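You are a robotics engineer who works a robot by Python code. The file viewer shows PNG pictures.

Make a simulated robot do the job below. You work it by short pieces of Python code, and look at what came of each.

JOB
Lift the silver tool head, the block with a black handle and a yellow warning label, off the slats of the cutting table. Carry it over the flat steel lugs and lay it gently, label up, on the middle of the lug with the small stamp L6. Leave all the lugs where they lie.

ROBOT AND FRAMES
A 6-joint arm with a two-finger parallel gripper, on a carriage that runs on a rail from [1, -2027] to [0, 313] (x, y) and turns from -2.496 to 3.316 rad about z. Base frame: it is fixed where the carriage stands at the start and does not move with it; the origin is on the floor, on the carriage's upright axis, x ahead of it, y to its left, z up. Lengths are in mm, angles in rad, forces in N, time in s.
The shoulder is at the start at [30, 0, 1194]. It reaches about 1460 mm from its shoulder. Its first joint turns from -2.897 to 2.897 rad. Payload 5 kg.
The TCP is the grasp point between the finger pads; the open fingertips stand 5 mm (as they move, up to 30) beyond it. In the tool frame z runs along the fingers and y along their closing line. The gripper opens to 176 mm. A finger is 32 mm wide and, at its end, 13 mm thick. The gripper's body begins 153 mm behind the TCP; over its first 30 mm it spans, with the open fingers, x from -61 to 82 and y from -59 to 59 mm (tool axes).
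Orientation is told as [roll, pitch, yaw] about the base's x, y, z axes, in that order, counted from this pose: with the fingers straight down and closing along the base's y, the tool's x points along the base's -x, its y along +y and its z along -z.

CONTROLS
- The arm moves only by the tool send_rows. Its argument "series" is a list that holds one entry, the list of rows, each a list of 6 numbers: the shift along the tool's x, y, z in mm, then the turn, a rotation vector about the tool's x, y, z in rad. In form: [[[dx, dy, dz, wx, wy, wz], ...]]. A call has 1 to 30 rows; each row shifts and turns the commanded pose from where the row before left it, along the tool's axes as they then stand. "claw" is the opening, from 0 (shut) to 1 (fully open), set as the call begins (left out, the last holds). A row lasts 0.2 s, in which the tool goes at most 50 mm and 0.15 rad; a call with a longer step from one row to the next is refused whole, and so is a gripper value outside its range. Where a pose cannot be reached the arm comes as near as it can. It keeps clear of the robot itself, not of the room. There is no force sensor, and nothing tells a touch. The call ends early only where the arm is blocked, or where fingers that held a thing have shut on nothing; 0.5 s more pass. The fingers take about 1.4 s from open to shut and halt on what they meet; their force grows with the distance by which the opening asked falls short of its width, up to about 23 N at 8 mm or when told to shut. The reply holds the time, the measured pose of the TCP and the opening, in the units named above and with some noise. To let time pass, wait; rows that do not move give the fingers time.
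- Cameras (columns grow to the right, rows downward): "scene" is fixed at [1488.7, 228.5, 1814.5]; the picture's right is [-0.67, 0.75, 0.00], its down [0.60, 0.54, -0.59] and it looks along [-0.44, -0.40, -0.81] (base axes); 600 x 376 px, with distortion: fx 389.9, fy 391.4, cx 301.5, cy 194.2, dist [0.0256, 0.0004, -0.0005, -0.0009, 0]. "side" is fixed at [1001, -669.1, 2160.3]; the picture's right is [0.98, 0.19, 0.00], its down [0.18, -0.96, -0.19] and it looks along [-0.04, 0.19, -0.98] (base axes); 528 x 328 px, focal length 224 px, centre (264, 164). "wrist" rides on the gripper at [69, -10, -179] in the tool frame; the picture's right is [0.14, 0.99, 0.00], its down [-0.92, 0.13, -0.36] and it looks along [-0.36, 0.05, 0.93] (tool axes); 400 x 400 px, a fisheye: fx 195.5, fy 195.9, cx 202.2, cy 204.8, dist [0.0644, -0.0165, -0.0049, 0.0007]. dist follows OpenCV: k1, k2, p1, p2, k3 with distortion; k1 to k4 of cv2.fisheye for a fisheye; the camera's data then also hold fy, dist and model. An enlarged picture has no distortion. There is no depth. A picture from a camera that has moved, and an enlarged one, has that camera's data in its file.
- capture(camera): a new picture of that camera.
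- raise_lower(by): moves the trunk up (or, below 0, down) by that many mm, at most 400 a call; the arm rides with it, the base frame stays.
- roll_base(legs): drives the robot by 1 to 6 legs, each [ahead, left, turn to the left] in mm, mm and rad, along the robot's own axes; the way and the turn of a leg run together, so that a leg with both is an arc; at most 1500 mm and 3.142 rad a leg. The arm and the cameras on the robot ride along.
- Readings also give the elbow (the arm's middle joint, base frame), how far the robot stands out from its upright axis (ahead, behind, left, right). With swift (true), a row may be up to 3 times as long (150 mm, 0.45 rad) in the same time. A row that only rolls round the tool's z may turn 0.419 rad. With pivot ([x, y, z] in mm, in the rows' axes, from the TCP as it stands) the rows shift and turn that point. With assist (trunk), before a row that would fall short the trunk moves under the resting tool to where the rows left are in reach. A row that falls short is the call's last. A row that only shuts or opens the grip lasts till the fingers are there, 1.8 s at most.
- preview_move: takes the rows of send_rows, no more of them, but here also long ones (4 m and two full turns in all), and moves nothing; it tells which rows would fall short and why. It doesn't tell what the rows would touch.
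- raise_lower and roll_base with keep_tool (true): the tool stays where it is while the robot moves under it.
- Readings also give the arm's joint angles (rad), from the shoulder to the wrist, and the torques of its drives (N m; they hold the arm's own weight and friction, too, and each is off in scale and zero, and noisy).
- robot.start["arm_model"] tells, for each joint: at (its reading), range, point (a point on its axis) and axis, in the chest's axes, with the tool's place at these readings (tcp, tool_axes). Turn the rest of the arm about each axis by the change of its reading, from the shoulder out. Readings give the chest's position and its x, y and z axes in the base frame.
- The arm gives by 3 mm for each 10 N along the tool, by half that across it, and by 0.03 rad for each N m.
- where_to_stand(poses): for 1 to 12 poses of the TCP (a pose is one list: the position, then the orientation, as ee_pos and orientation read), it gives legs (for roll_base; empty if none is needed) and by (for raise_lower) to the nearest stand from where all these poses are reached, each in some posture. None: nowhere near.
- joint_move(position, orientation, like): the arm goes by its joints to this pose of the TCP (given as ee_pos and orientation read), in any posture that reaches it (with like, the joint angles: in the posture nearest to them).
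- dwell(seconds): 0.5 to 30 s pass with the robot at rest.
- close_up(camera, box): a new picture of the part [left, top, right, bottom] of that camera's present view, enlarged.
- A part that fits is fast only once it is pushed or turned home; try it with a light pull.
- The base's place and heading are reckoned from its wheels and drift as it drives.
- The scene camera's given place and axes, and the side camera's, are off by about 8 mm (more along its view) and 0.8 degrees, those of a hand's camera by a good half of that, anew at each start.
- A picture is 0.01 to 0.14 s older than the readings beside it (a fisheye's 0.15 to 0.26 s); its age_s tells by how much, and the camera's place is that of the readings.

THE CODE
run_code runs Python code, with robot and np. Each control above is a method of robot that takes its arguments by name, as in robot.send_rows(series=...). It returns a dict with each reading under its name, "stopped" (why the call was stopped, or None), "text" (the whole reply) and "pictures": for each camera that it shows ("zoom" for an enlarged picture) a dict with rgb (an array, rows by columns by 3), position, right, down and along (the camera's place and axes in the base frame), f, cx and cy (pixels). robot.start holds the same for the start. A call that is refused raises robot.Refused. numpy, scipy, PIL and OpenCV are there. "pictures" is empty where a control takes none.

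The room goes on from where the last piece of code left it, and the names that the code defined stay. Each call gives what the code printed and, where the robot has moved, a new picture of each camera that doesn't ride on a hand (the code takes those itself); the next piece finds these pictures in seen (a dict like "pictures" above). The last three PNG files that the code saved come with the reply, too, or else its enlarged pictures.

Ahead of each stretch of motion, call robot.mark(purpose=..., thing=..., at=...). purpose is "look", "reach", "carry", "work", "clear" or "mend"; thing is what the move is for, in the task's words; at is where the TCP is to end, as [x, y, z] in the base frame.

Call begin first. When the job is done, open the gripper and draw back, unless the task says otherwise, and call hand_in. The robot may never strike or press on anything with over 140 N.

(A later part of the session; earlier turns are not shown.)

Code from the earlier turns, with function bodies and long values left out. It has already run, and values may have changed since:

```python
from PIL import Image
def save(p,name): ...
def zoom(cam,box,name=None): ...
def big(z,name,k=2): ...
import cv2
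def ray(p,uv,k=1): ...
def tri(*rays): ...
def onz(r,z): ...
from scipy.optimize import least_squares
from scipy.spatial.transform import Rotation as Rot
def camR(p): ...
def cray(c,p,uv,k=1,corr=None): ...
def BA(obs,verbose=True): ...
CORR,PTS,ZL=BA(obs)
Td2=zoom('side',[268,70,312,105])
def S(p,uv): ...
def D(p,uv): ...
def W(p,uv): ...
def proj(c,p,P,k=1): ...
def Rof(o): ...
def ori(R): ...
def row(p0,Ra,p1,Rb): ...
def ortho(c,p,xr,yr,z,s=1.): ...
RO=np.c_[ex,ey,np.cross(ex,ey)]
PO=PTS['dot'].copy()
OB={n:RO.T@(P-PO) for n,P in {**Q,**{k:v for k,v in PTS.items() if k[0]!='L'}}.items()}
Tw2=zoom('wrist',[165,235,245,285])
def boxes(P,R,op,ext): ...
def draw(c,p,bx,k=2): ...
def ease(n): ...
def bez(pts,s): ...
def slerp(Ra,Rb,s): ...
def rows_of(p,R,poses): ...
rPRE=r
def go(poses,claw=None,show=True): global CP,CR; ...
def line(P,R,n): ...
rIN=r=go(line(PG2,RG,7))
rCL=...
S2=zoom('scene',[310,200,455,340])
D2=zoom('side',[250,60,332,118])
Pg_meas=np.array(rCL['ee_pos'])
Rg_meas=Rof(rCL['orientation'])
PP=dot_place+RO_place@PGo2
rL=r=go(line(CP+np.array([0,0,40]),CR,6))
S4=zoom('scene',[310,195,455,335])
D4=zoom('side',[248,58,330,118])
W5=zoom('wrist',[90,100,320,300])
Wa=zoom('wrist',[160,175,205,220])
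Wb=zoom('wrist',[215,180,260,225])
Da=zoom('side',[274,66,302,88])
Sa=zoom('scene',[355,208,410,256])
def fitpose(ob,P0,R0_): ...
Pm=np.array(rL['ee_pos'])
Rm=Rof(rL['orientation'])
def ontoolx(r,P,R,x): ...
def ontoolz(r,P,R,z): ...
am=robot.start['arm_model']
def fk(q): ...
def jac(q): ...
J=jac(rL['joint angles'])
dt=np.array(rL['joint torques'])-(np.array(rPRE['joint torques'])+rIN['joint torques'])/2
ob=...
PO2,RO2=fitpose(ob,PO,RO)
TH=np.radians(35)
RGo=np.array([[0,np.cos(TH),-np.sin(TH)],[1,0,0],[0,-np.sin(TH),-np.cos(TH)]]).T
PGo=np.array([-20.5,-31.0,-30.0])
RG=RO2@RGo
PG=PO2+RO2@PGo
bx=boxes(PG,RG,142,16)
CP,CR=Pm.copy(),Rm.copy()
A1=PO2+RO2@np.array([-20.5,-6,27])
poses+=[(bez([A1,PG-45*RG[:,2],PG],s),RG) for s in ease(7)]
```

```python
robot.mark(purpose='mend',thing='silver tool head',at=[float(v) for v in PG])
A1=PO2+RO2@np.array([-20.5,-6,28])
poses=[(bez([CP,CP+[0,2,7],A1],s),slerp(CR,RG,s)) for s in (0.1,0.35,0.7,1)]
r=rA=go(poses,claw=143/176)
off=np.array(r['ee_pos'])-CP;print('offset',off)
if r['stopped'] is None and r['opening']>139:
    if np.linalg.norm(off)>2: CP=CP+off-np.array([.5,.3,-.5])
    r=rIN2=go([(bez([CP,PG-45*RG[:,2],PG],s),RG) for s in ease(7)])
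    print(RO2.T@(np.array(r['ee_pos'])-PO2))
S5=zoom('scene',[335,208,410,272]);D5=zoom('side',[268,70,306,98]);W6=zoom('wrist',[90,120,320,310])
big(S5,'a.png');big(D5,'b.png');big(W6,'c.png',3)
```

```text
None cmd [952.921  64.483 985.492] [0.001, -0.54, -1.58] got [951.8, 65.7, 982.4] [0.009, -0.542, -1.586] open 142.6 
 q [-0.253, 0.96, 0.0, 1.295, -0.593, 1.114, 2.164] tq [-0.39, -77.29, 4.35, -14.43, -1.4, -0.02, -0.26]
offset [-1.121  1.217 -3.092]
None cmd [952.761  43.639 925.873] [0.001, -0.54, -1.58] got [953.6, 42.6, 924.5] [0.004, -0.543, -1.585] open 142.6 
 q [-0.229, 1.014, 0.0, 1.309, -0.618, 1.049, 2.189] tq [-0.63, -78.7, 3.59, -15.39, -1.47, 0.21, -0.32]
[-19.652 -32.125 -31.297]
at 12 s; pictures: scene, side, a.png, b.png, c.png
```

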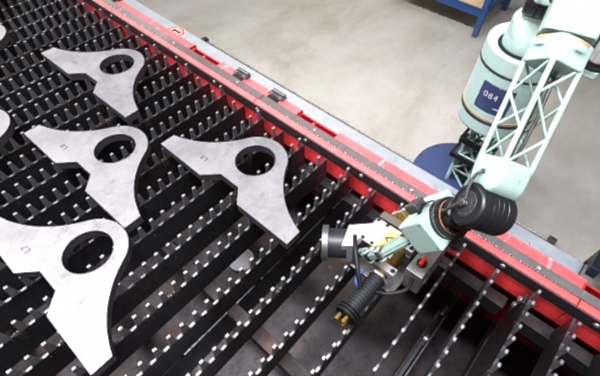

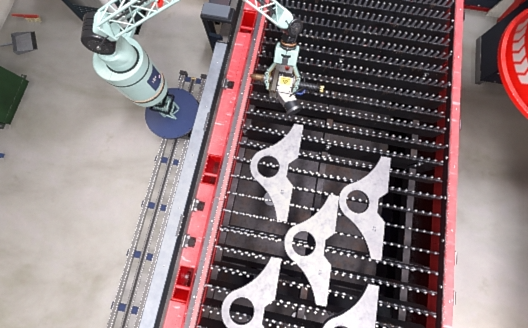

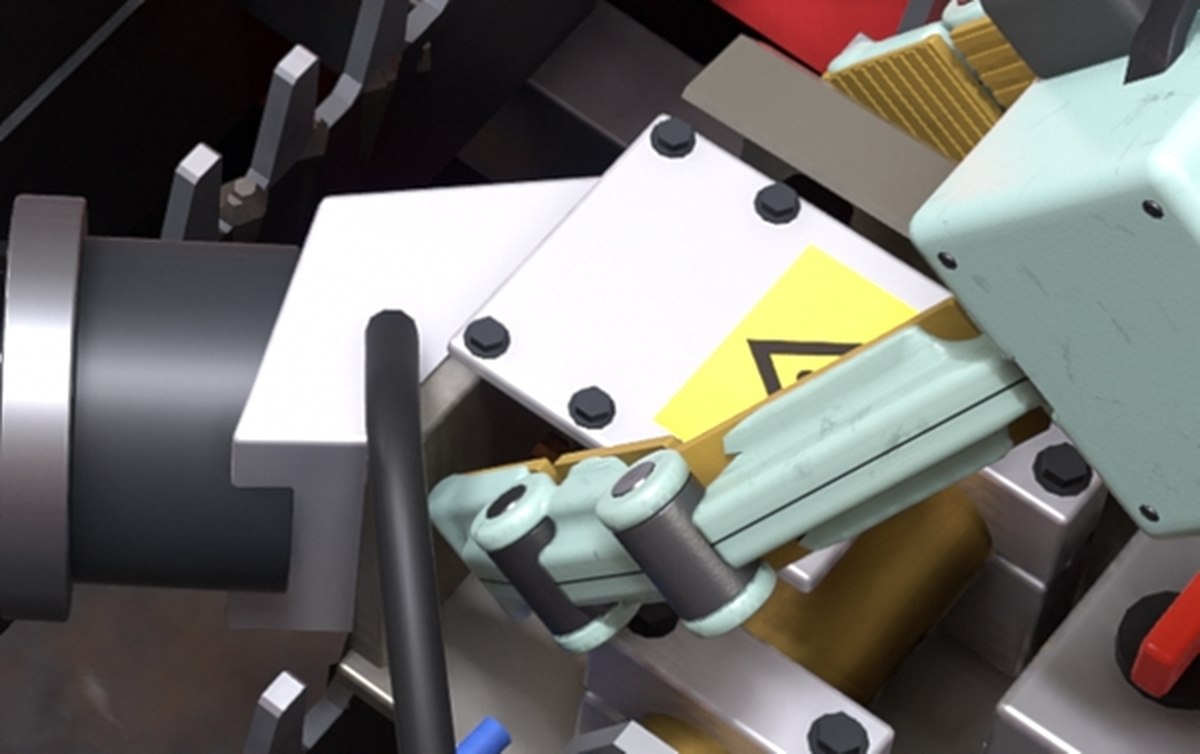

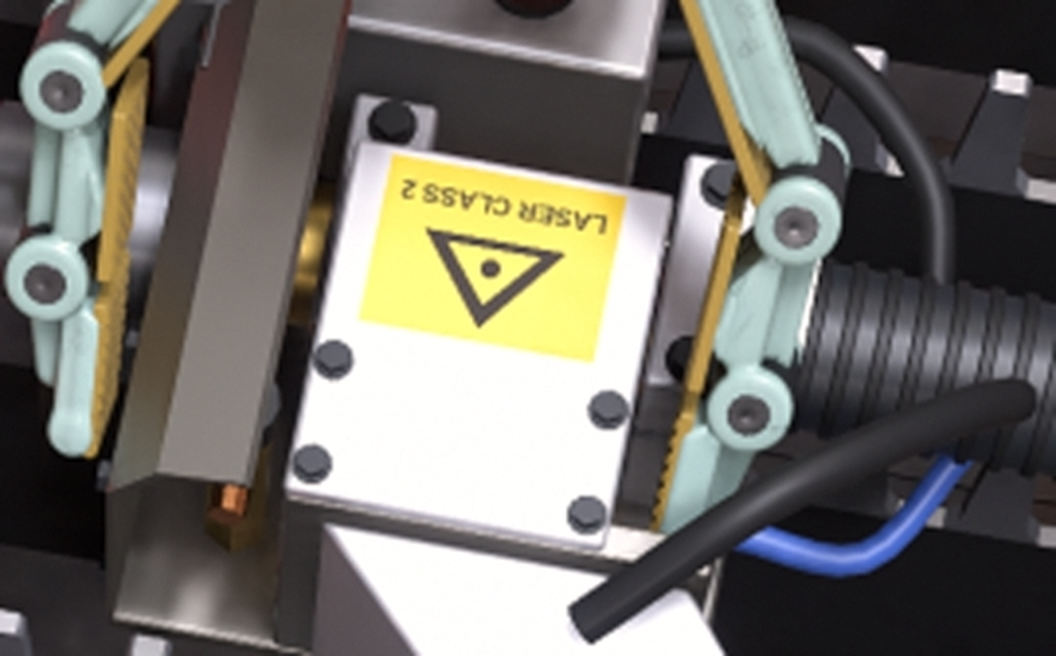

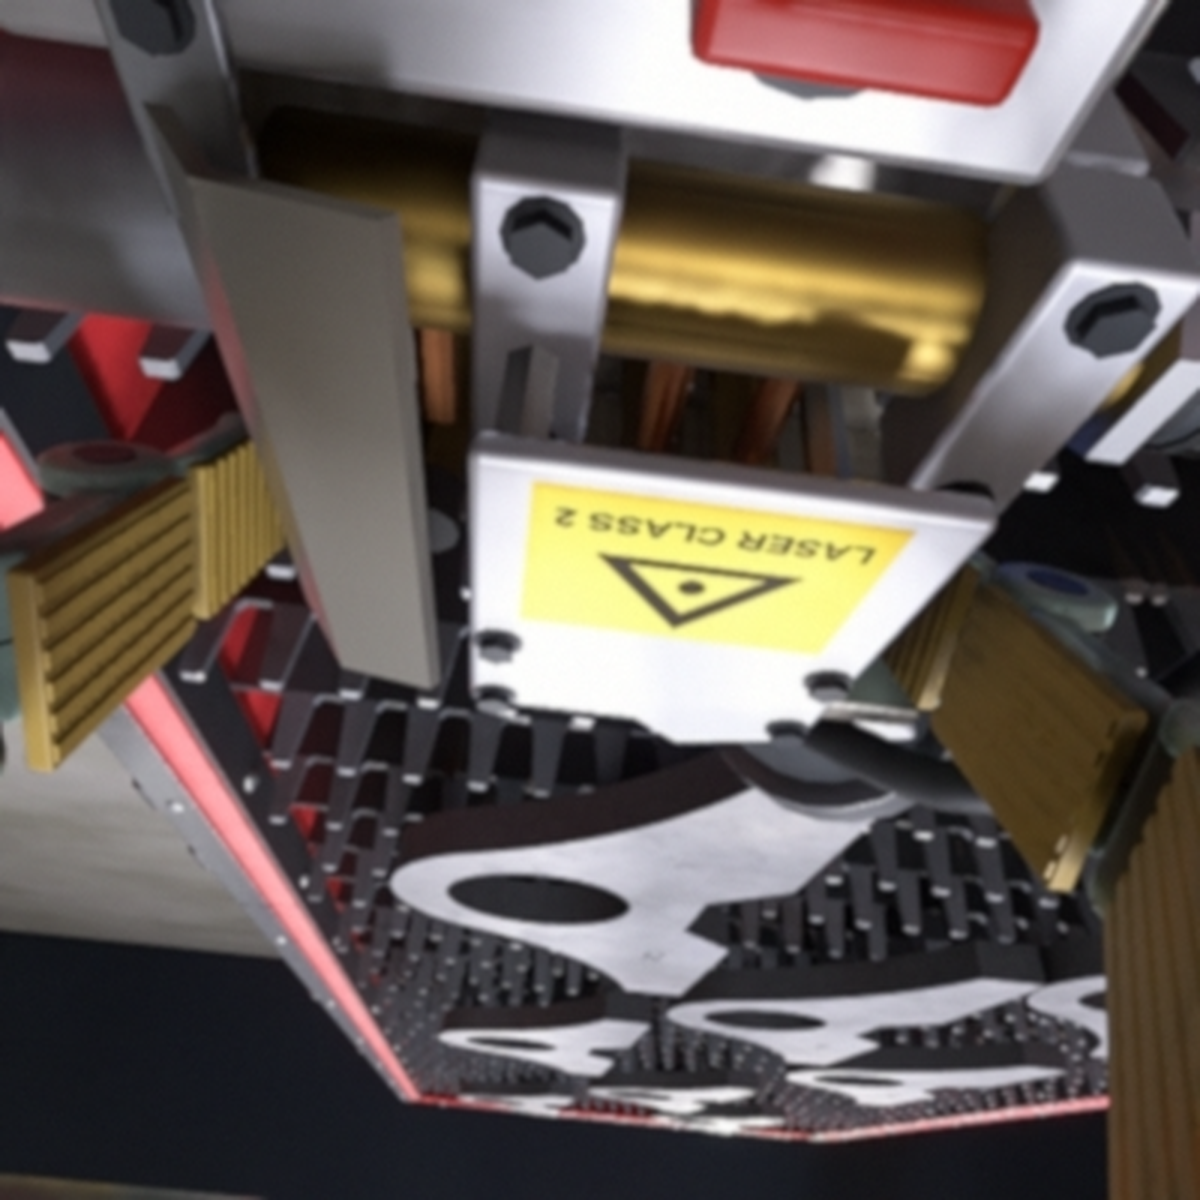

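```python
np.set_printoptions(precision=1,suppress=True)
BOX={'scene':[310,190,455,335],'side':[248,52,330,118],'wrist':[80,100,330,310]}
def snap(): return {c:zoom(c,b) for c,b in BOX.items()}
def gray(p):
    g=cv2.cvtColor(p['rgb'],cv2.COLOR_RGB2GRAY);return g
def track(c,pa,pb,Pw,guess=None):
    a=proj(c,pa,Pw).astype(np.float32).reshape(-1,1,2)
    g=a.copy() if guess is None else proj(c,pb,guess).astype(np.float32).reshape(-1,1,2)
    b,st,er=cv2.calcOpticalFlowPyrLK(gray(pa),gray(pb),a,g,winSize=(17,17),maxLevel=2,flags=cv2.OPTFLOW_USE_INITIAL_FLOW)
    return b.reshape(-1,2)
VIS={'scene':['A','B','C','cb+','wedge f','wedge b','pin+','pin-','box b+'],'side':['A','B','C','D','dot','cf+','0','pin+','wedge f'],'wrist':['A','B','D','dot','cf+','cb+','sw','top f+','shield b+']}
def fit2(ob,P0,R0_):
    rays=[(cray(c,p,uv,1),OB[n]) for c,p,n,uv in ob]
    def res(x):
        R=Rot.from_rotvec(x[3:]).as_matrix()@R0_
        return np.concatenate([np.cross(P0+x[:3]+R@b-o,d) for (o,d),b in rays])
    s=least_squares(res,np.zeros(6),x_scale=[1,1,1,.01,.01,.01],loss='soft_l1',f_scale=.5)
    return P0+s.x[:3],Rot.from_rotvec(s.x[3:]).as_matrix()@R0_,np.median(np.linalg.norm(s.fun.reshape(-1,3),axis=1))
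def state(r,sn):
    out=[]
    for cs in (('scene','side'),('wrist',)):
        ob=[]
        for c in cs:
            Pw=np.array([PO2+RO2@OB[n] for n in VIS[c]])
            ob+=[(c,sn[c],n,uv) for n,uv in zip(VIS[c],track(c,REF[c],sn[c],Pw))]
        P,R,e=fit2(ob,PO2,RO2);out.append((P,R))
        print(' ',cs,'moved',P-PO2,'rot',np.degrees(Rot.from_matrix(R@RO2.T).as_rotvec()),'tcp in obj',R.T@(np.array(r['ee_pos'])-P),'res %.2f'%e)
    J=jac(r['joint angles']);dt=np.array(r['joint torques'])-TQ0
    print('  force',np.linalg.lstsq(J[:,:3],-dt,rcond=None)[0],'dt',dt.round(2).tolist())
    return out
TQ0=(np.array(rA['joint torques'])+rIN2['joint torques'])/2
rCL2=r=go([(CP,CR)],claw=0)
REF=snap();state(r,REF)
r=go(line(CP+[0,0,7],CR,4));sn=snap();state(r,sn)
big(sn['scene'],'a.png');big(REF['wrist'],'b.png');big(sn['wrist'],'c.png')
```

```text
None cmd [952.8  43.6 925.9] [0.001, -0.54, -1.58] got [951.5, 44.3, 925.8] [-0.005, -0.542, -1.576] open 126.0 
 q [-0.229, 1.014, 0.0, 1.311, -0.614, 1.052, 2.18] tq [2.05, -77.87, 5.46, -18.58, -2.93, -2.67, 0.02]
  ('scene', 'side') moved [-0.   0.  -0.1] rot [-0.  0.  0.] tcp in obj [-21.7 -30.4 -30.1] res 0.01
  ('wrist',) moved [ 0. -0.  0.] rot [-0.  0. -0.] tcp in obj [-21.8 -30.4 -30.1] res 0.00
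  force [-9.1  2.3  2.8] dt [2.56, 0.12, 1.49, -3.67, -1.5, -2.76, 0.31]
None cmd [952.8  43.6 932.9] [0.001, -0.54, -1.58] got [951.8, 44.3, 926.3] [-0.01, -0.538, -1.572] open 125.7 
 q [-0.227, 1.012, 0.0, 1.307, -0.607, 1.056, 2.173] tq [1.73, -90.93, 4.58, -20.34, -4.87, -0.97, 0.76]
  ('scene', 'side') moved [ 0.3 -0.1 -0.1] rot [-0.  0.  0.] tcp in obj [-21.8 -30.2 -29.5] res 0.06
  ('wrist',) moved [ 0.7 -0.3  0.9] rot [0.1 0.2 0. ] tcp in obj [-22.1 -30.1 -30.5] res 0.06
  force [ -4.7   2.3 -12.5] dt [2.24, -12.94, 0.61, -5.43, -3.44, -1.06, 1.05]
at 14 s; pictures: scene, side, a.png, b.png, c.png
```

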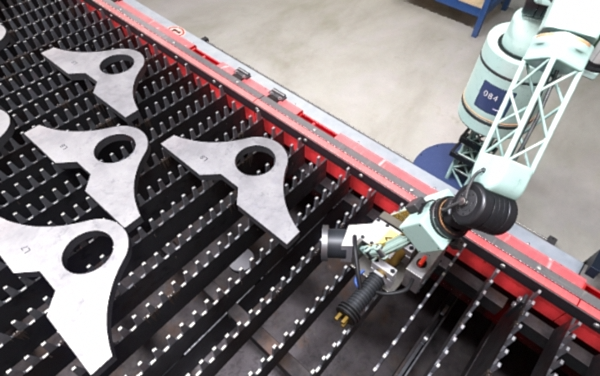

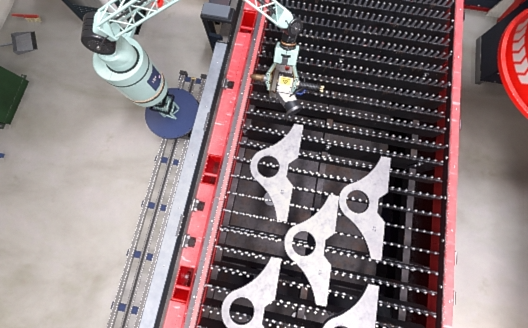

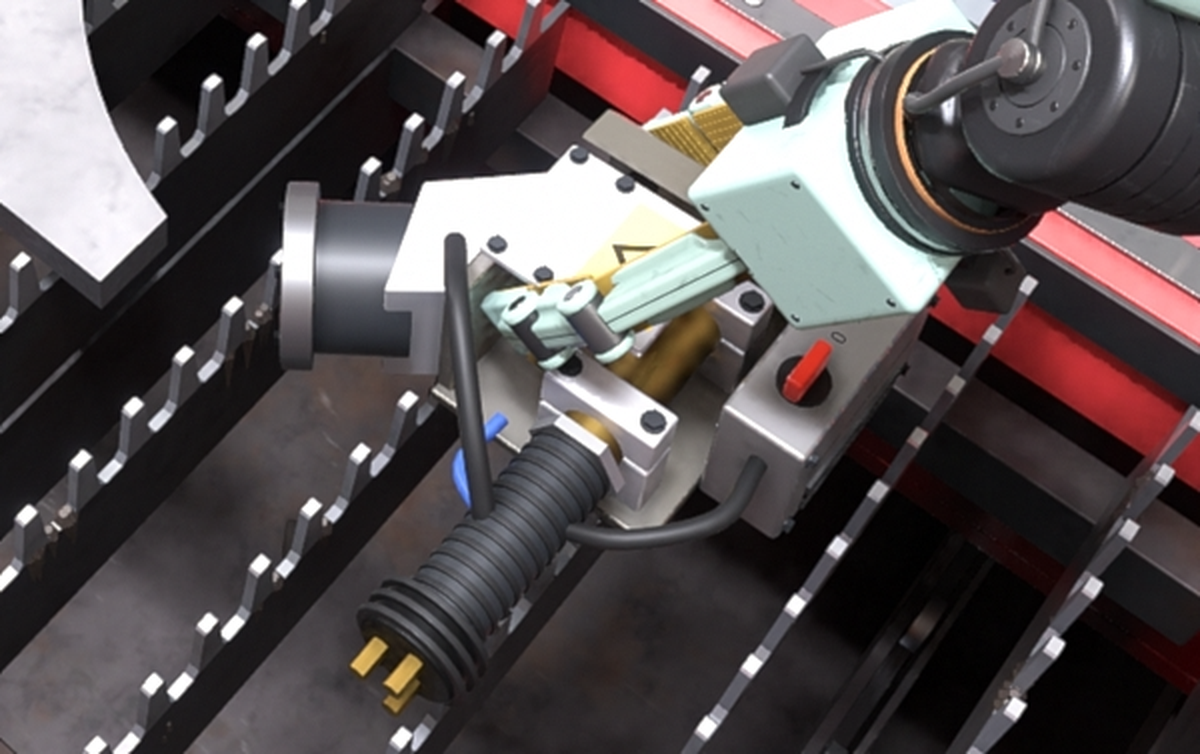

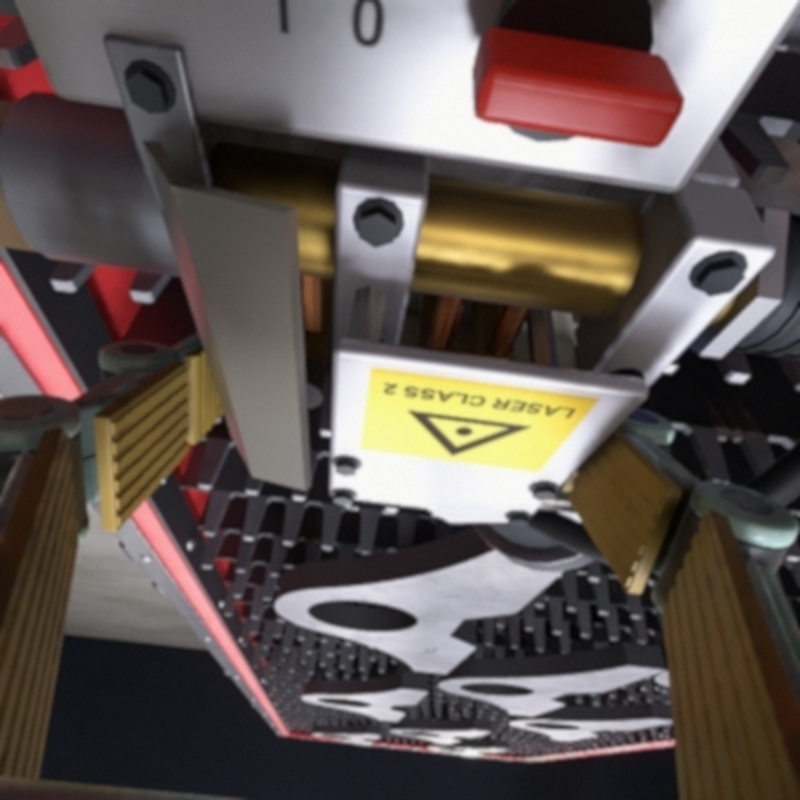

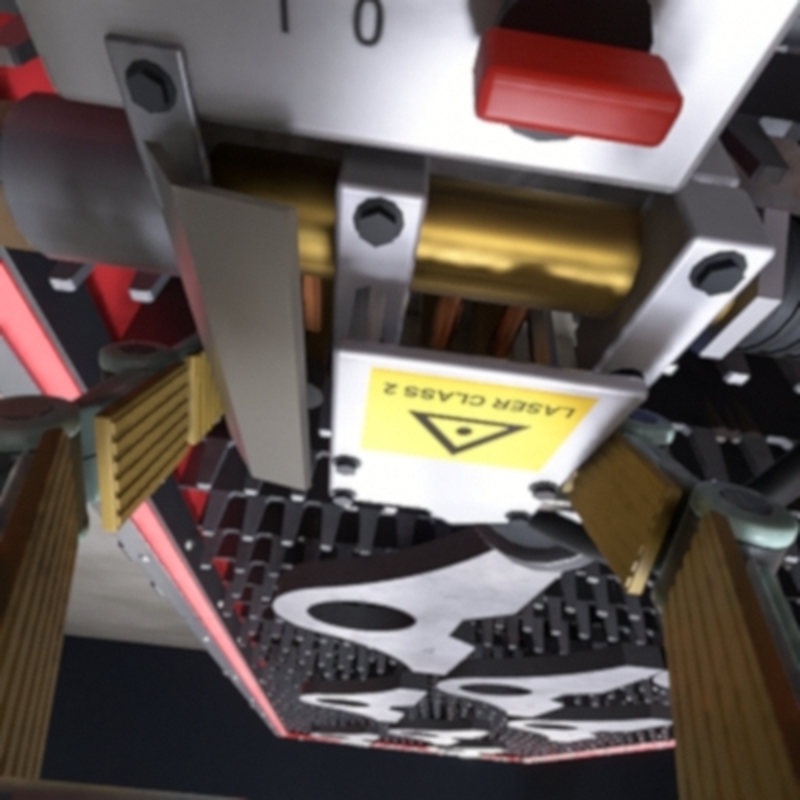

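```python
robot.mark(purpose='carry',thing='silver tool head',at=[float(v) for v in PP])
r=go(line(CP+[0,0,7],CR,4));sn=snap();st=state(r,sn)
big(sn['scene'],'a.png');big(sn['side'],'b.png');big(sn['wrist'],'c.png')
```

```text
None cmd [952.8  43.6 939.9] [0.001, -0.54, -1.58] got [953.4, 42.1, 930.4] [-0.021, -0.532, -1.566] open 125.7 
 q [-0.223, 1.011, 0.0, 1.3, -0.595, 1.066, 2.154] tq [1.89, -99.93, 4.09, -23.1, -4.86, 1.22, 0.45]
  ('scene', 'side') moved [ 0.9 -0.8  0.1] rot [-0.5 -0.1  0.4] tcp in obj [-20.9 -31.  -25.8] res 0.07
  ('wrist',) moved [0.6 0.9 0.9] rot [-0.4 -0.2  0.7] tcp in obj [-21.  -32.7 -26.4] res 0.30
  force [ -2.2   2.3 -23.3] dt [2.4, -21.94, 0.12, -8.19, -3.42, 1.12, 0.74]
at 16 s; pictures: scene, side, a.png, b.png, c.png
```

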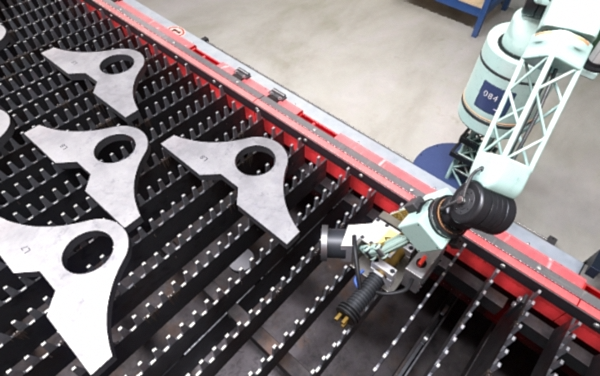

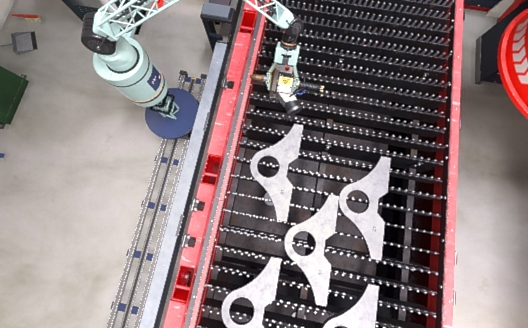

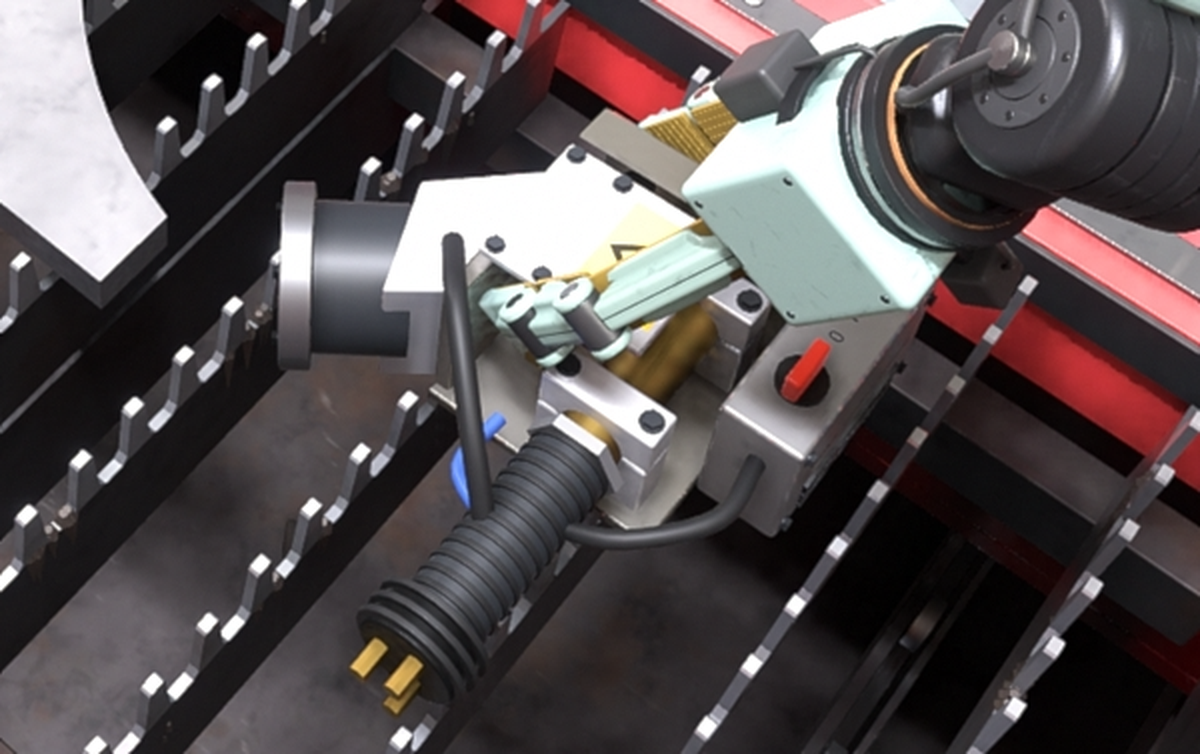

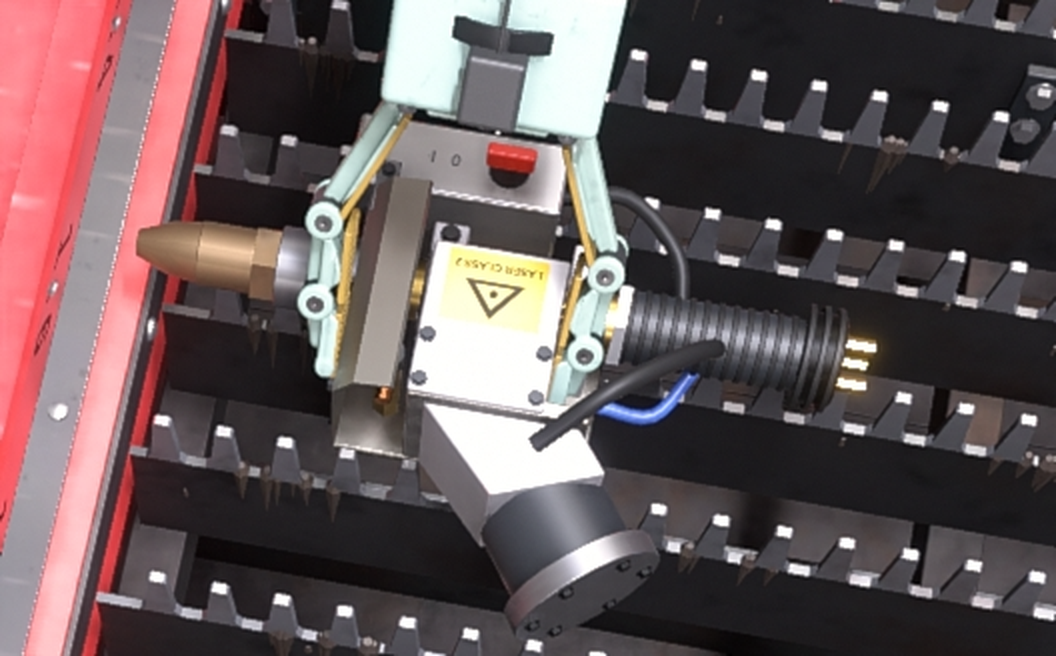

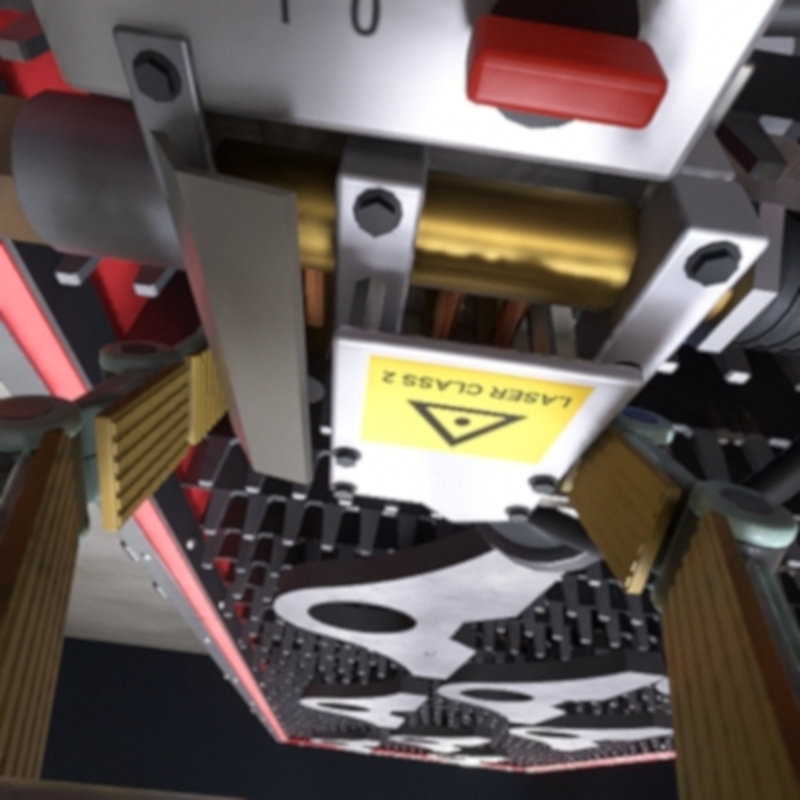

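```python
rS=r
np.set_printoptions(precision=2,suppress=True)
idx=[0,1,3,4,5,6]
def wrench(r,t0=None):
    J=jac(r['joint angles'])[idx];dt=(np.array(r['joint torques'])-(TQ0 if t0 is None else t0))[idx]
    return np.linalg.solve(J,-dt)
r7={'joint angles':[-0.227,1.012,0,1.307,-0.607,1.056,2.173],'joint torques':[1.73,-90.93,4.58,-20.34,-4.87,-0.97,0.76],'ee_pos':[951.8,44.3,926.3],'orientation':[-0.01,-0.538,-1.572]}
def ik(P,R,q0):
    q=np.array(q0,float)
    def full(q):
        Rr=np.eye(3)
        for i in range(7): Rr=Rr@Rot.from_rotvec(np.array(am['axis'][i])*(q[i]-am['at'][i])).as_matrix()
        return fk(q)[0],Rr@np.array(am['tool_axes']).T
    for _ in range(30):
        p,Rr=full(q);e=np.r_[(P-p)/1000,Rot.from_matrix(R@Rr.T).as_rotvec()]
        d=np.linalg.lstsq(jac(q)[idx].T,e,rcond=1e-3)[0];q[idx]+=d*min(1,.4/max(1e-9,np.abs(d).max()))
    return q,np.abs(e).max()
for rr,dz in((rCL2,0),(r7,7),(rS,14)):
    P=np.array(rr['ee_pos']);R=Rof(rr['orientation'])
    e=np.r_[(P-np.array(rIN2['ee_pos'])-[0,0,dz])/1000,Rot.from_matrix(R@Rof(rIN2['orientation']).T).as_rotvec()]
    dq=np.linalg.solve(jac(rr['joint angles'])[idx].T,e)
    print('wrench',wrench(rr),'\n  defl',e*1000,'dq mrad',dq*1000,'\n  dt',(np.array(rr['joint torques'])-TQ0)[idx],'\n  pads',P+R@[0,-65,0],P+R@[0,65,0])
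Wn=zoom('wrist',[60,20,360,220]);big(Wn,'a.png',3)
```

```text
wrench [-7.31  2.65  3.14 -0.23  0.94 -0.2 ] 
  defl [-2.1   1.7   1.3   1.07  7.7   4.35] dq mrad [-1.6  -1.93  0.98  4.68  4.44 -9.13] 
  dt [ 2.56  0.12 -3.67 -1.5  -2.77  0.31] 
  pads [886.5   44.81 926.08] [1016.5    43.79  925.52]
wrench [  3.55   4.2  -10.71   0.14   4.52  -1.48] 
  defl [-1.8   1.7  -5.2   5.09 11.97  5.8 ] dq mrad [ -0.12   5.39  -2.     8.4    0.5  -13.5 ] 
  dt [  2.24 -12.94  -5.43  -3.44  -1.06   1.05] 
  pads [886.8   44.71 926.86] [1016.8    43.89  925.74]
wrench [  2.32   3.29 -22.33  -0.48   2.39  -0.54] 
  defl [-0.2  -0.5  -8.1  11.1  21.42  6.2 ] dq mrad [  4.87  11.85 -13.02  18.64   5.78 -30.22] 
  dt [  2.4  -21.94  -8.19  -3.43   1.12   0.74] 
  pads [888.41  42.48 931.58] [1018.39   41.72  929.22]
at 16 s; pictures: a.png
```

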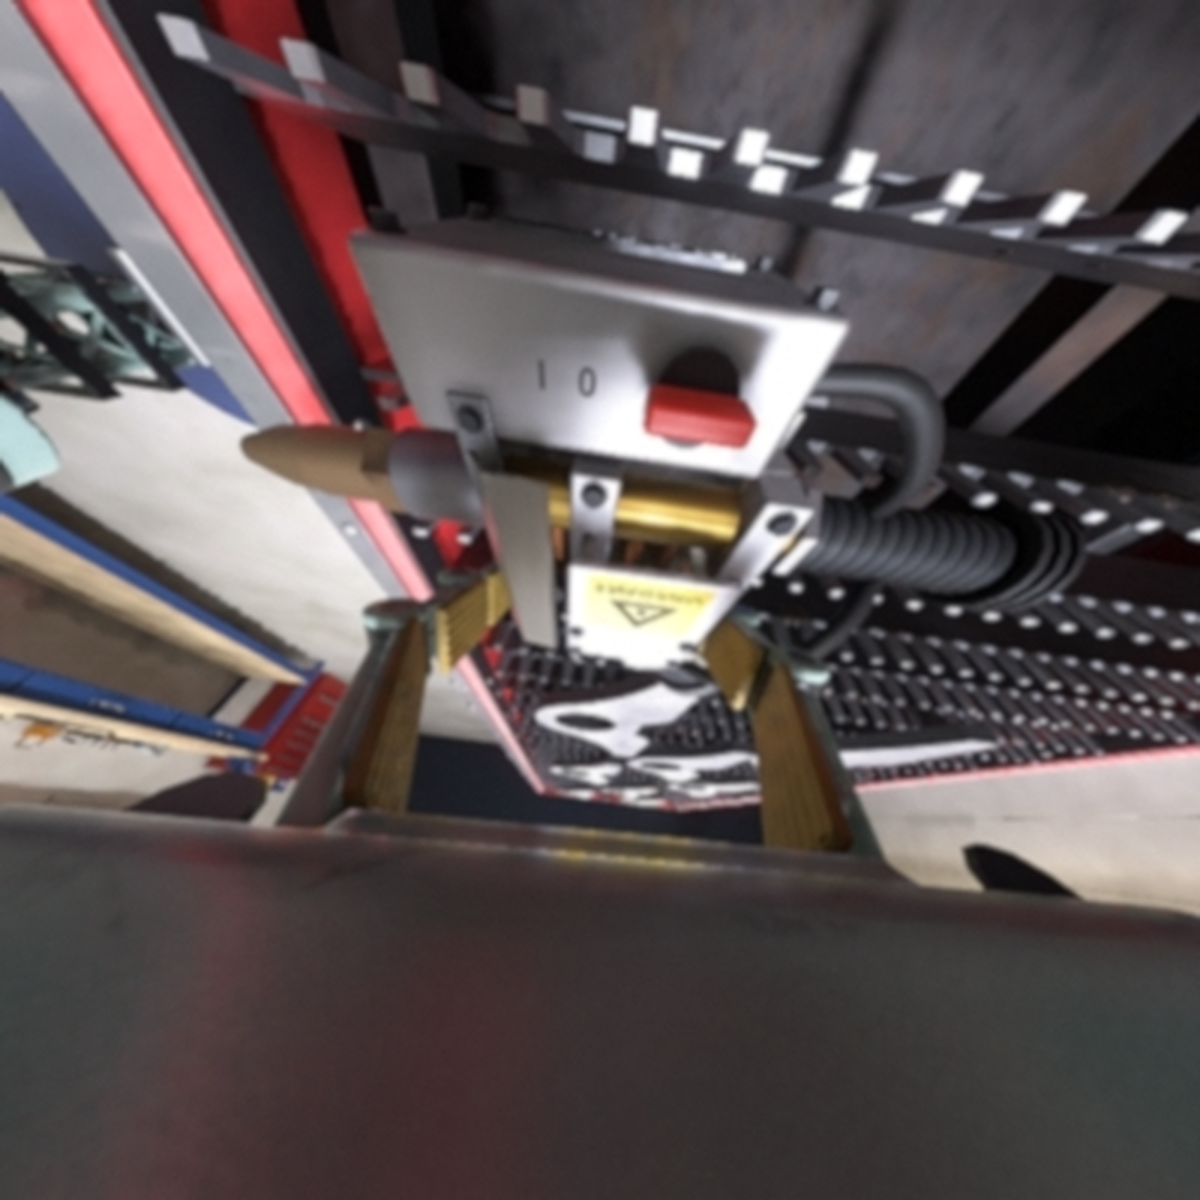

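```python
def full(q):
    Rr=np.eye(3)
    for i in range(7): Rr=Rr@Rot.from_rotvec(np.array(am['axis'][i])*(q[i]-am['at'][i])).as_matrix()
    return fk(q)[0],Rr@np.array(am['tool_axes']).T
for ref,lst in ((rIN,((rCL,0),(rL,40))),(rIN2,((rCL2,0),(r7,7),(rS,14)))):
    P0_,R0_=full(ref['joint angles'])
    for rr,dz in lst:
        qc,_=ik(P0_+[0,0,dz],R0_,ref['joint angles'])
        P1,R1=full(rr['joint angles'])
        print(dz,'dq',((np.array(rr['joint angles'])-qc)*1000)[idx],'dt',(np.array(rr['joint torques'])-ref['joint torques'])[idx],'\n    dP',P1-P0_,'dR',1000*Rot.from_matrix(R1@R0_.T).as_rotvec())
for rr in (robot.start,rPRE,rIN,rA,rIN2): print(rr['joint torques'],full(rr['joint angles'])[0]+rr['chest position']-rr['ee_pos'])
print(rS['text'])
```

```text
0 dq [-1.  2. -1. -2.  6.  1.] dt [ 0.95  2.55  0.66 -0.45 -0.69  0.35] 
    dP [-1.32 -0.42 -0.62] dR [-5.13  4.21 -1.21]
40 dq [ -0.     0.98 -18.05   1.27  16.52 -14.84] dt [0.87 9.9  3.31 1.63 0.69 0.34] 
    dP [ 4.29  0.03 46.95] dR [-3.86  3.4   4.14]
0 dq [ 0. -0.  2.  4.  3. -9.] dt [ 2.68  0.83 -3.19 -1.46 -2.88  0.34] 
    dP [-2.6   0.07 -0.86] dR [0.72 9.37 3.71]
7 dq [  2.     5.17  -1.5    8.47   0.74 -10.89] dt [  2.36 -12.23  -4.95  -3.4   -1.18   1.08] 
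    dP [-2.   -0.34  1.84] dR [ 4.87 11.11  1.28]
14 dq [  6.    11.28  -7.82  17.94   4.38 -24.74] dt [  2.52 -21.23  -7.71  -3.39   1.01   0.77] 
    dP [-2.37 -2.14  4.61] dR [ 9.99 22.15  1.34]
[-0.85, -38.9, 3.52, -15.29, -0.21, -0.81, -0.15] [ 0.64 -0.04 -1.35]
[-0.99, -79.05, 4.44, -15.06, -1.67, 0.19, -0.23] [-0.78 -1.76 -0.4 ]
[-1.57, -80.33, 4.42, -14.21, -1.44, 0.12, -0.07] [-0.25 -0.44 -0.56]
[-0.39, -77.29, 4.35, -14.43, -1.4, -0.02, -0.26] [-0.51 -0.38 -0.19]
[-0.63, -78.7, 3.59, -15.39, -1.47, 0.21, -0.32] [0.74 0.77 0.78]
time_s: 15.6
ee_pos: [953.4, 42.1, 930.4]
orientation: [-0.021, -0.532, -1.566]
opening: 125.7
joint angles: [-0.223, 1.011, 0.0, 1.3, -0.595, 1.066, 2.154]
joint torques: [1.89, -99.93, 4.09, -23.1, -4.86, 1.22, 0.45]
elbow: [590.6, 130.1, 1501.8]
joints allow a turn about the tool's z of: [0.698, -5.061]
trunk travel left (down, up): [-162.0, 188.0]
robot x, y, heading: [1.8, 3.6, -0.0]
stands out: [1048.0, 247.0, 543.0, 2257.0]
chest position: [2.0, -0.4, 1194.0]
chest axes: [[1.0, 0.0, -0.0007], [0.0, 1.0, -0.0001], [0.0007, 0.0001, 1.0]]
at 16 s; pictures: none, as the robot has not moved
```

```python
robot.mark(purpose='mend',thing='silver tool head',at=[float(v) for v in PG])
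rD=r=go(line(CP+[0,0,-20],CR,6));sn=snap();st=state(r,sn);print(wrench(r))
Sb=zoom('scene',[342,228,392,280]);Db=zoom('side',[280,78,304,100]);big(Sb,'a.png');big(Db,'b.png')
```

```text
None cmd [952.76  43.64 919.87] [0.001, -0.54, -1.58] got [953.7, 42.5, 925.1] [-0.018, -0.542, -1.562] open 125.8 
 q [-0.227, 1.021, 0.0, 1.295, -0.607, 1.066, 2.161] tq [-1.75, -66.32, 3.54, -12.44, -0.29, -3.1, 0.34]
  ('scene', 'side') moved [ 1.56 -1.21 -0.14] rot [-0.   -0.09  1.  ] tcp in obj [-21.67 -30.61 -30.64] res 0.09
  ('wrist',) moved [0.5  0.56 0.03] rot [0.17 0.02 0.81] tcp in obj [-20.47 -32.55 -30.61] res 0.13
  force [-4.27 -1.52 14.29] dt [-1.24, 11.68, -0.43, 2.47, 1.14, -3.2, 0.63]
[-1.56 -1.14 15.02  0.33  1.62 -0.25]
at 17 s; pictures: scene, side, a.png, b.png
```

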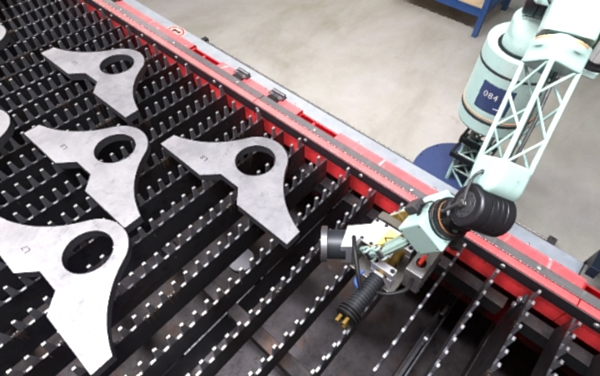

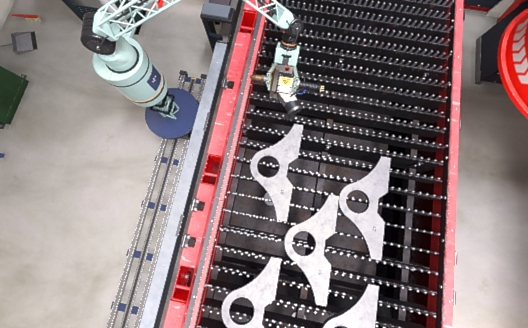

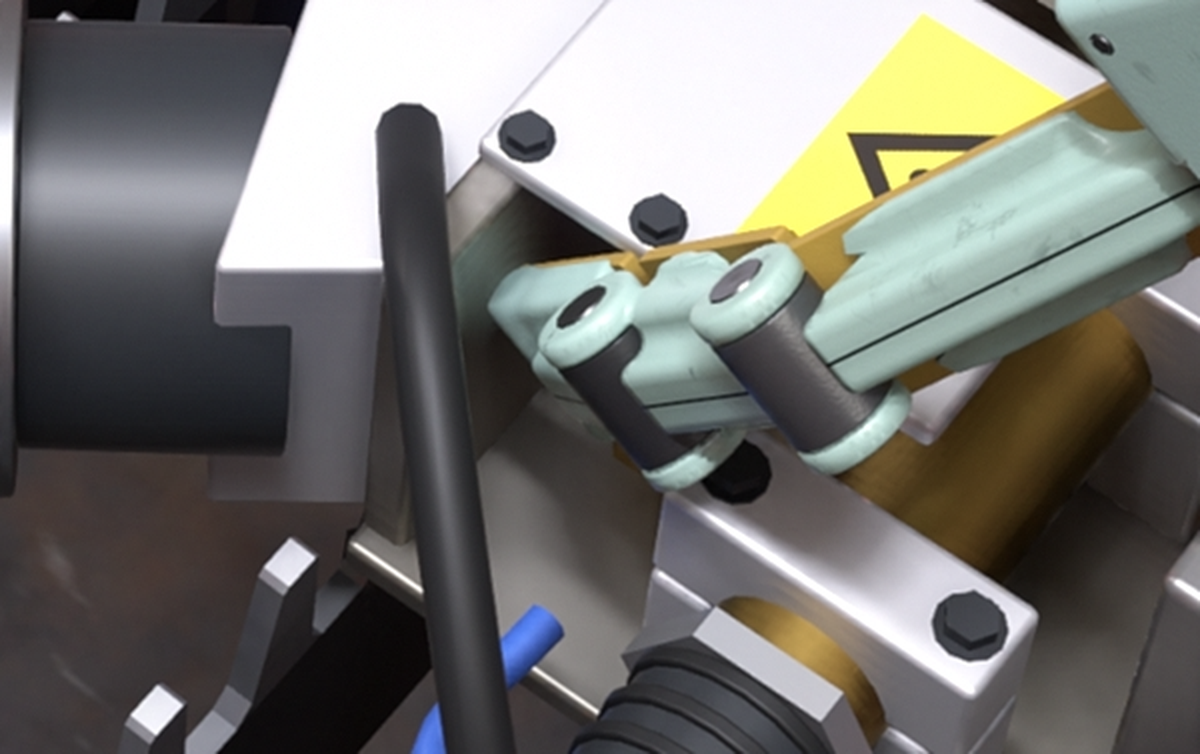

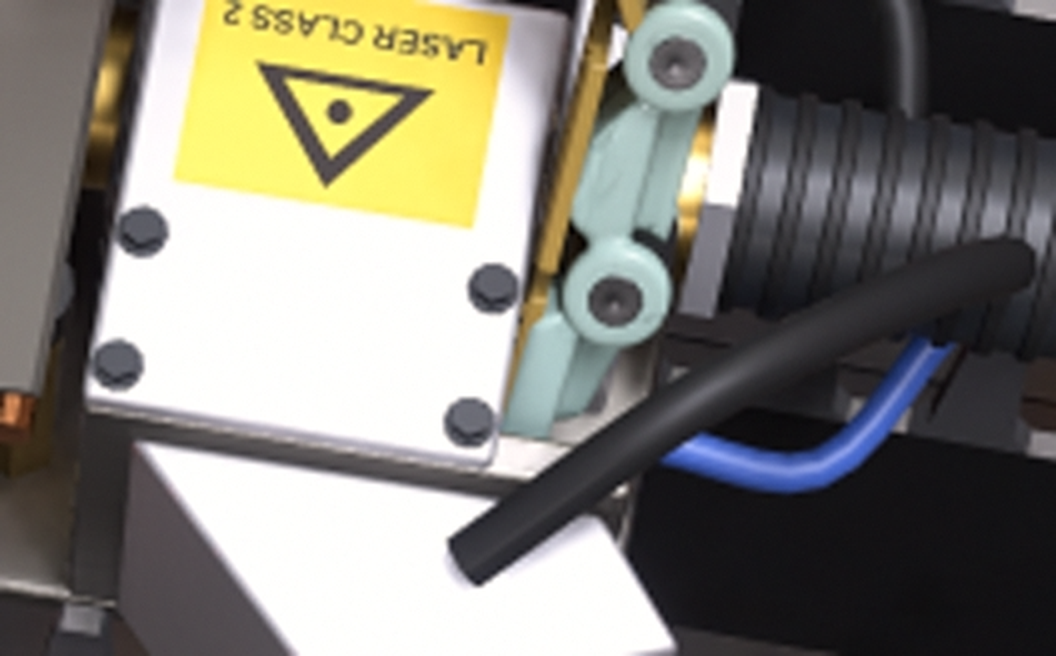

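```python
ob=[('scene',Sb,2,n,uv) for n,uv in {'C':(527,133),'D':(658,216),'cb+':(970,622),'wedge b':(217,268)}.items()]
ob+=[('side',Db,2,n,uv) for n,uv in {'A':(117,361),'B':(142,229),'C':(469,420),'D':(493,286),'dot':(339,111)}.items()]
fitpose(ob,PO,RO)
PO3,RO3=st[0];print(PO3,np.degrees(Rot.from_matrix(RO3).as_euler('xyz')))
def oplane(r,ax,v,P=None,R=None):
    P=PO3 if P is None else P;R=RO3 if R is None else R
    o,d=r;o=R.T@(o-P);d=R.T@d;return o+d*(v-o[ax])/d[ax]
def otri(*r): 
    P,e=tri(*r);return RO3.T@(P-PO3),np.array(e)
print('wedge back at side plate',oplane(D(Db,(598,518)),2,-16.4),'wedge front at side plate',oplane(D(Db,(133,443)),2,-16.4))
print('wedge bottom b',oplane(S(Sb,(209,497)),1,-90.3),oplane(S(Sb,(366,502)),1,-66))
print('side plate foot',oplane(S(Sb,(412,540)),2,-101),oplane(S(Sb,(397,545)),2,-101),oplane(S(Sb,(365,522)),2,-101),oplane(S(Sb,(540,392)),2,-101))
print('base corner',oplane(S(Sb,(345,545)),2,-101),oplane(S(Sb,(590,715)),2,-101))
print('side plate top',oplane(S(Sb,(445,192)),1,-65),oplane(S(Sb,(482,160)),1,-65),oplane(D(Db,(505,473)),1,-65),oplane(D(Db,(560,440)),2,-6))
print('hex',otri(S(Sb,(692,638)),D(Db,(741,207))),otri(S(Sb,(822,722)),D(Db,(757,86))),otri(S(Sb,(715,606)),D(Db,(708,203))),otri(S(Sb,(621,655)),D(Db,(714,316))))
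# sleeve radius
for uv in ((150,92),(135,243)):
    o,d=D(Td2,uv);o=RO.T@(o-PO);d=RO.T@d;n=np.cross(d,[1,0,0]);n/=np.linalg.norm(n);print('sleeve',n,n@(o-[0,24.5,-55]))
for uv in ((548,490),(775,520)):
    o,d=cray('wrist',Tw2,uv,3);o=RO.T@(o-PO);d=RO.T@d;n=np.cross(d,[1,0,0]);n/=np.linalg.norm(n);print('sleeve',n,n@(o-[0,24.5,-55]))
def Hgrasp(th,up=True):
    th=np.radians(th);z=np.array([0,np.sin(th),-np.cos(th)]);y=np.array([1.,0,0])*(1 if up else -1)
    return np.c_[np.cross(y,z),y,z]
for up in (True,False):
    Rh=Hgrasp(33.5,up);Ph=np.array([-8,-8,-77.])
    q,e=ik(PO3+RO3@Ph-[0,0,1194],RO3@Rh,[0.1,1,0,1.3,.6,1.1,1.2 if up else -2]);print(up,'pick',q,e)
    for yaw in (-90,-80,-75,-70,-60):
        Rp=Rot.from_euler('z',yaw,degrees=True).as_matrix();P=np.array([1300,-811,ZL+106.3])+Rp@(Ph-[5,-10,0]);Rt=Rp@Rh
        wy=(P-333*Rt[:,2])[1]
        q,e=ik(P-[0,wy,1194],Rt,[0,1.3,0,.8,0,1,2.7 if up else 0]);print('  ',yaw,P,wy.round(),q,round(e,4))
```

```text
pose [975.66  71.11 957.92] [ 4.26 -0.62  0.61] res [0.5 0.7 0.3 0.6 0.3 0.6 0.6 0.4 0.6]
[975.06  71.05 957.86] [ 4.04 -0.11  0.47]
wedge back at side plate [ 65.62 -66.93 -16.4 ] wedge front at side plate [-27.6  -67.46 -16.4 ]
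wedge bottom b [  82.53  -90.3  -101.28] [ 65.97 -66.   -98.48]
side plate foot [  65.79  -55.31 -101.  ] [  68.42  -56.85 -101.  ] [  68.3   -64.36 -101.  ] [  24.71  -55.37 -101.  ]
base corner [  74.59  -64.35 -101.  ] [  74.31   -8.87 -101.  ]
side plate top [ 50.76 -65.    -7.7 ] [ 39.32 -65.   -11.12] [ 45.79 -65.    -7.62] [ 55.24 -57.18  -6.  ]
hex (array([ 83.15,  11.72, -34.34]), array([0.71, 0.71])) (array([ 82.21,  37.7 , -34.38]), array([0.6, 0.6])) (array([ 76.21,  11.28, -33.64]), array([1.01, 1.01])) (array([ 82.75,  -1.07, -56.48]), array([0.61, 0.61]))
sleeve [ 0.   -0.88 -0.48] -22.20758356741955
sleeve [ 0.   -0.89 -0.45] 24.284547205256942
sleeve [ 0.   -1.   -0.02] 23.22588231315343
sleeve [ 0.   -0.99 -0.12] -24.859508577750507
True pick [0.14 1.08 0.   1.31 0.78 1.02 0.9 ] 4.547473508864641e-16
   -90 [1302.  -798.   912.3] -798.0 [-0.    1.29  0.    0.68 -0.    0.59  3.14] 0.0
   -80 [1299.71 -797.85  912.3 ] -830.0 [-0.    1.29  0.    0.67  0.17  0.61  2.86] 0.0
   -75 [1298.57 -797.93  912.3 ] -845.0 [-0.    1.3   0.    0.66  0.24  0.63  2.72] 0.0
   -70 [1297.43 -798.1   912.3 ] -861.0 [-0.    1.31  0.    0.63  0.31  0.67  2.6 ] 0.0
   -60 [1295.23 -798.74  912.3 ] -891.0 [-0.    1.35  0.    0.53  0.4   0.78  2.4 ] 0.0
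False pick [ 0.14  1.08  0.    1.31  0.78  1.02 -2.24] 1.788006485188659e-16
   -90 [1302.  -798.   912.3] -798.0 [-0.    1.29  0.    0.68 -0.    0.59  0.  ] 0.0
   -80 [1299.71 -797.85  912.3 ] -830.0 [-0.    1.29  0.    0.67  0.17  0.61 -0.29] 0.0
   -75 [1298.57 -797.93  912.3 ] -845.0 [-0.    1.3   0.    0.65  0.24  0.63 -0.42] 0.0
   -70 [1297.43 -798.1   912.3 ] -861.0 [-0.    1.31  0.    0.63  0.31  0.67 -0.54] 0.0
   -60 [1295.23 -798.74  912.3 ] -891.0 [-0.    1.35  0.    0.52  0.4   0.78 -0.74] 0.0
at 17 s; pictures: none, as the robot has not moved
```

```python
TH=np.radians(33.5);RHo=Hgrasp(33.5,True)
AX=np.array([-9,24.5,-55.5])
PHo=AX-39.6*RHo[:,0]-1.0*RHo[:,2]
RH=RO3@RHo;PH=PO3+RO3@PHo;print(PHo,PH,ori(RH))
robot.mark(purpose='mend',thing='silver tool head',at=[float(v) for v in PH])
PREH=PH-3*RH[:,0]-125*RH[:,2]
Pa=CP+[0,0,6];za=CR[:,2].copy();Ra=CR.copy()
ctrl=[Pa,Pa-70*za,Pa-135*za,PREH-55*RH[:,2]+[0,25,0],PREH]
poses=[(Pa,Ra)]
for s in ease(19):
    u=np.clip((s-.2)/.8,0,1);u=.5*u+.5*u*u*(3-2*u) if u>.15 else .5*u*u/.15+.5*u*u*(3-2*u)
    poses.append((bez(ctrl,s),slerp(Ra,RH,u)))
A=np.array(rows_of(CP,CR,poses));print(np.linalg.norm(A[:,:3],axis=1).max(),np.linalg.norm(A[:,3:],axis=1).max())
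for P,R in poses: print(RO3.T@(P+R@[16,73,18]-PO3),RO3.T@(P+R@[-16,73,18]-PO3))
print(robot.preview_move(series=[A.tolist()+[[3,0,125,0,0,0]]])['text'])
```

```text
[ -9.    -9.07 -76.52] [966.25  67.32 880.87] [ 0.    0.66 -1.56]
15.045925255884011 0.15166445964233913
[ 50.44 -27.9  -53.89] [ 49.99 -54.11 -35.53]
[ 50.46 -26.81 -52.32] [ 50.   -53.02 -33.97]
[ 50.52 -23.58 -47.69] [ 50.06 -49.79 -29.34]
[ 50.62 -18.43 -40.2 ] [ 50.17 -44.64 -21.85]
[ 50.79 -11.89 -30.24] [ 50.33 -38.1  -11.89]
[ 51.07  -4.94 -18.46] [ 50.61 -31.15  -0.1 ]
[51.52  1.18 -5.71] [ 51.07 -25.15  12.48]
[52.26  6.54  7.14] [ 51.82 -21.16  23.16]
[53.31  8.84 19.14] [ 52.9  -20.59  31.7 ]
[54.69  6.51 29.26] [ 54.32 -24.33  37.8 ]
[56.33 -0.31 36.87] [ 56.01 -32.07  40.77]
[ 58.11 -10.78  41.53] [ 57.85 -42.77  40.59]
[ 59.86 -23.19  43.11] [ 59.66 -54.72  37.61]
[ 61.39 -35.44  41.87] [ 61.25 -66.02  32.45]
[ 62.58 -45.61  38.39] [ 62.49 -75.07  25.9 ]
[ 63.38 -52.57  33.59] [ 63.33 -80.99  18.88]
[ 63.81 -56.25  28.45] [ 63.78 -83.86  12.28]
[ 63.97 -57.45  23.98] [ 63.96 -84.52   6.91]
[ 64.   -57.44  20.95] [ 64.   -84.21   3.42]
[ 64.   -57.29  19.88] [ 64.   -83.97   2.22]
every row is in reach
at 17 s; pictures: scene, side
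```

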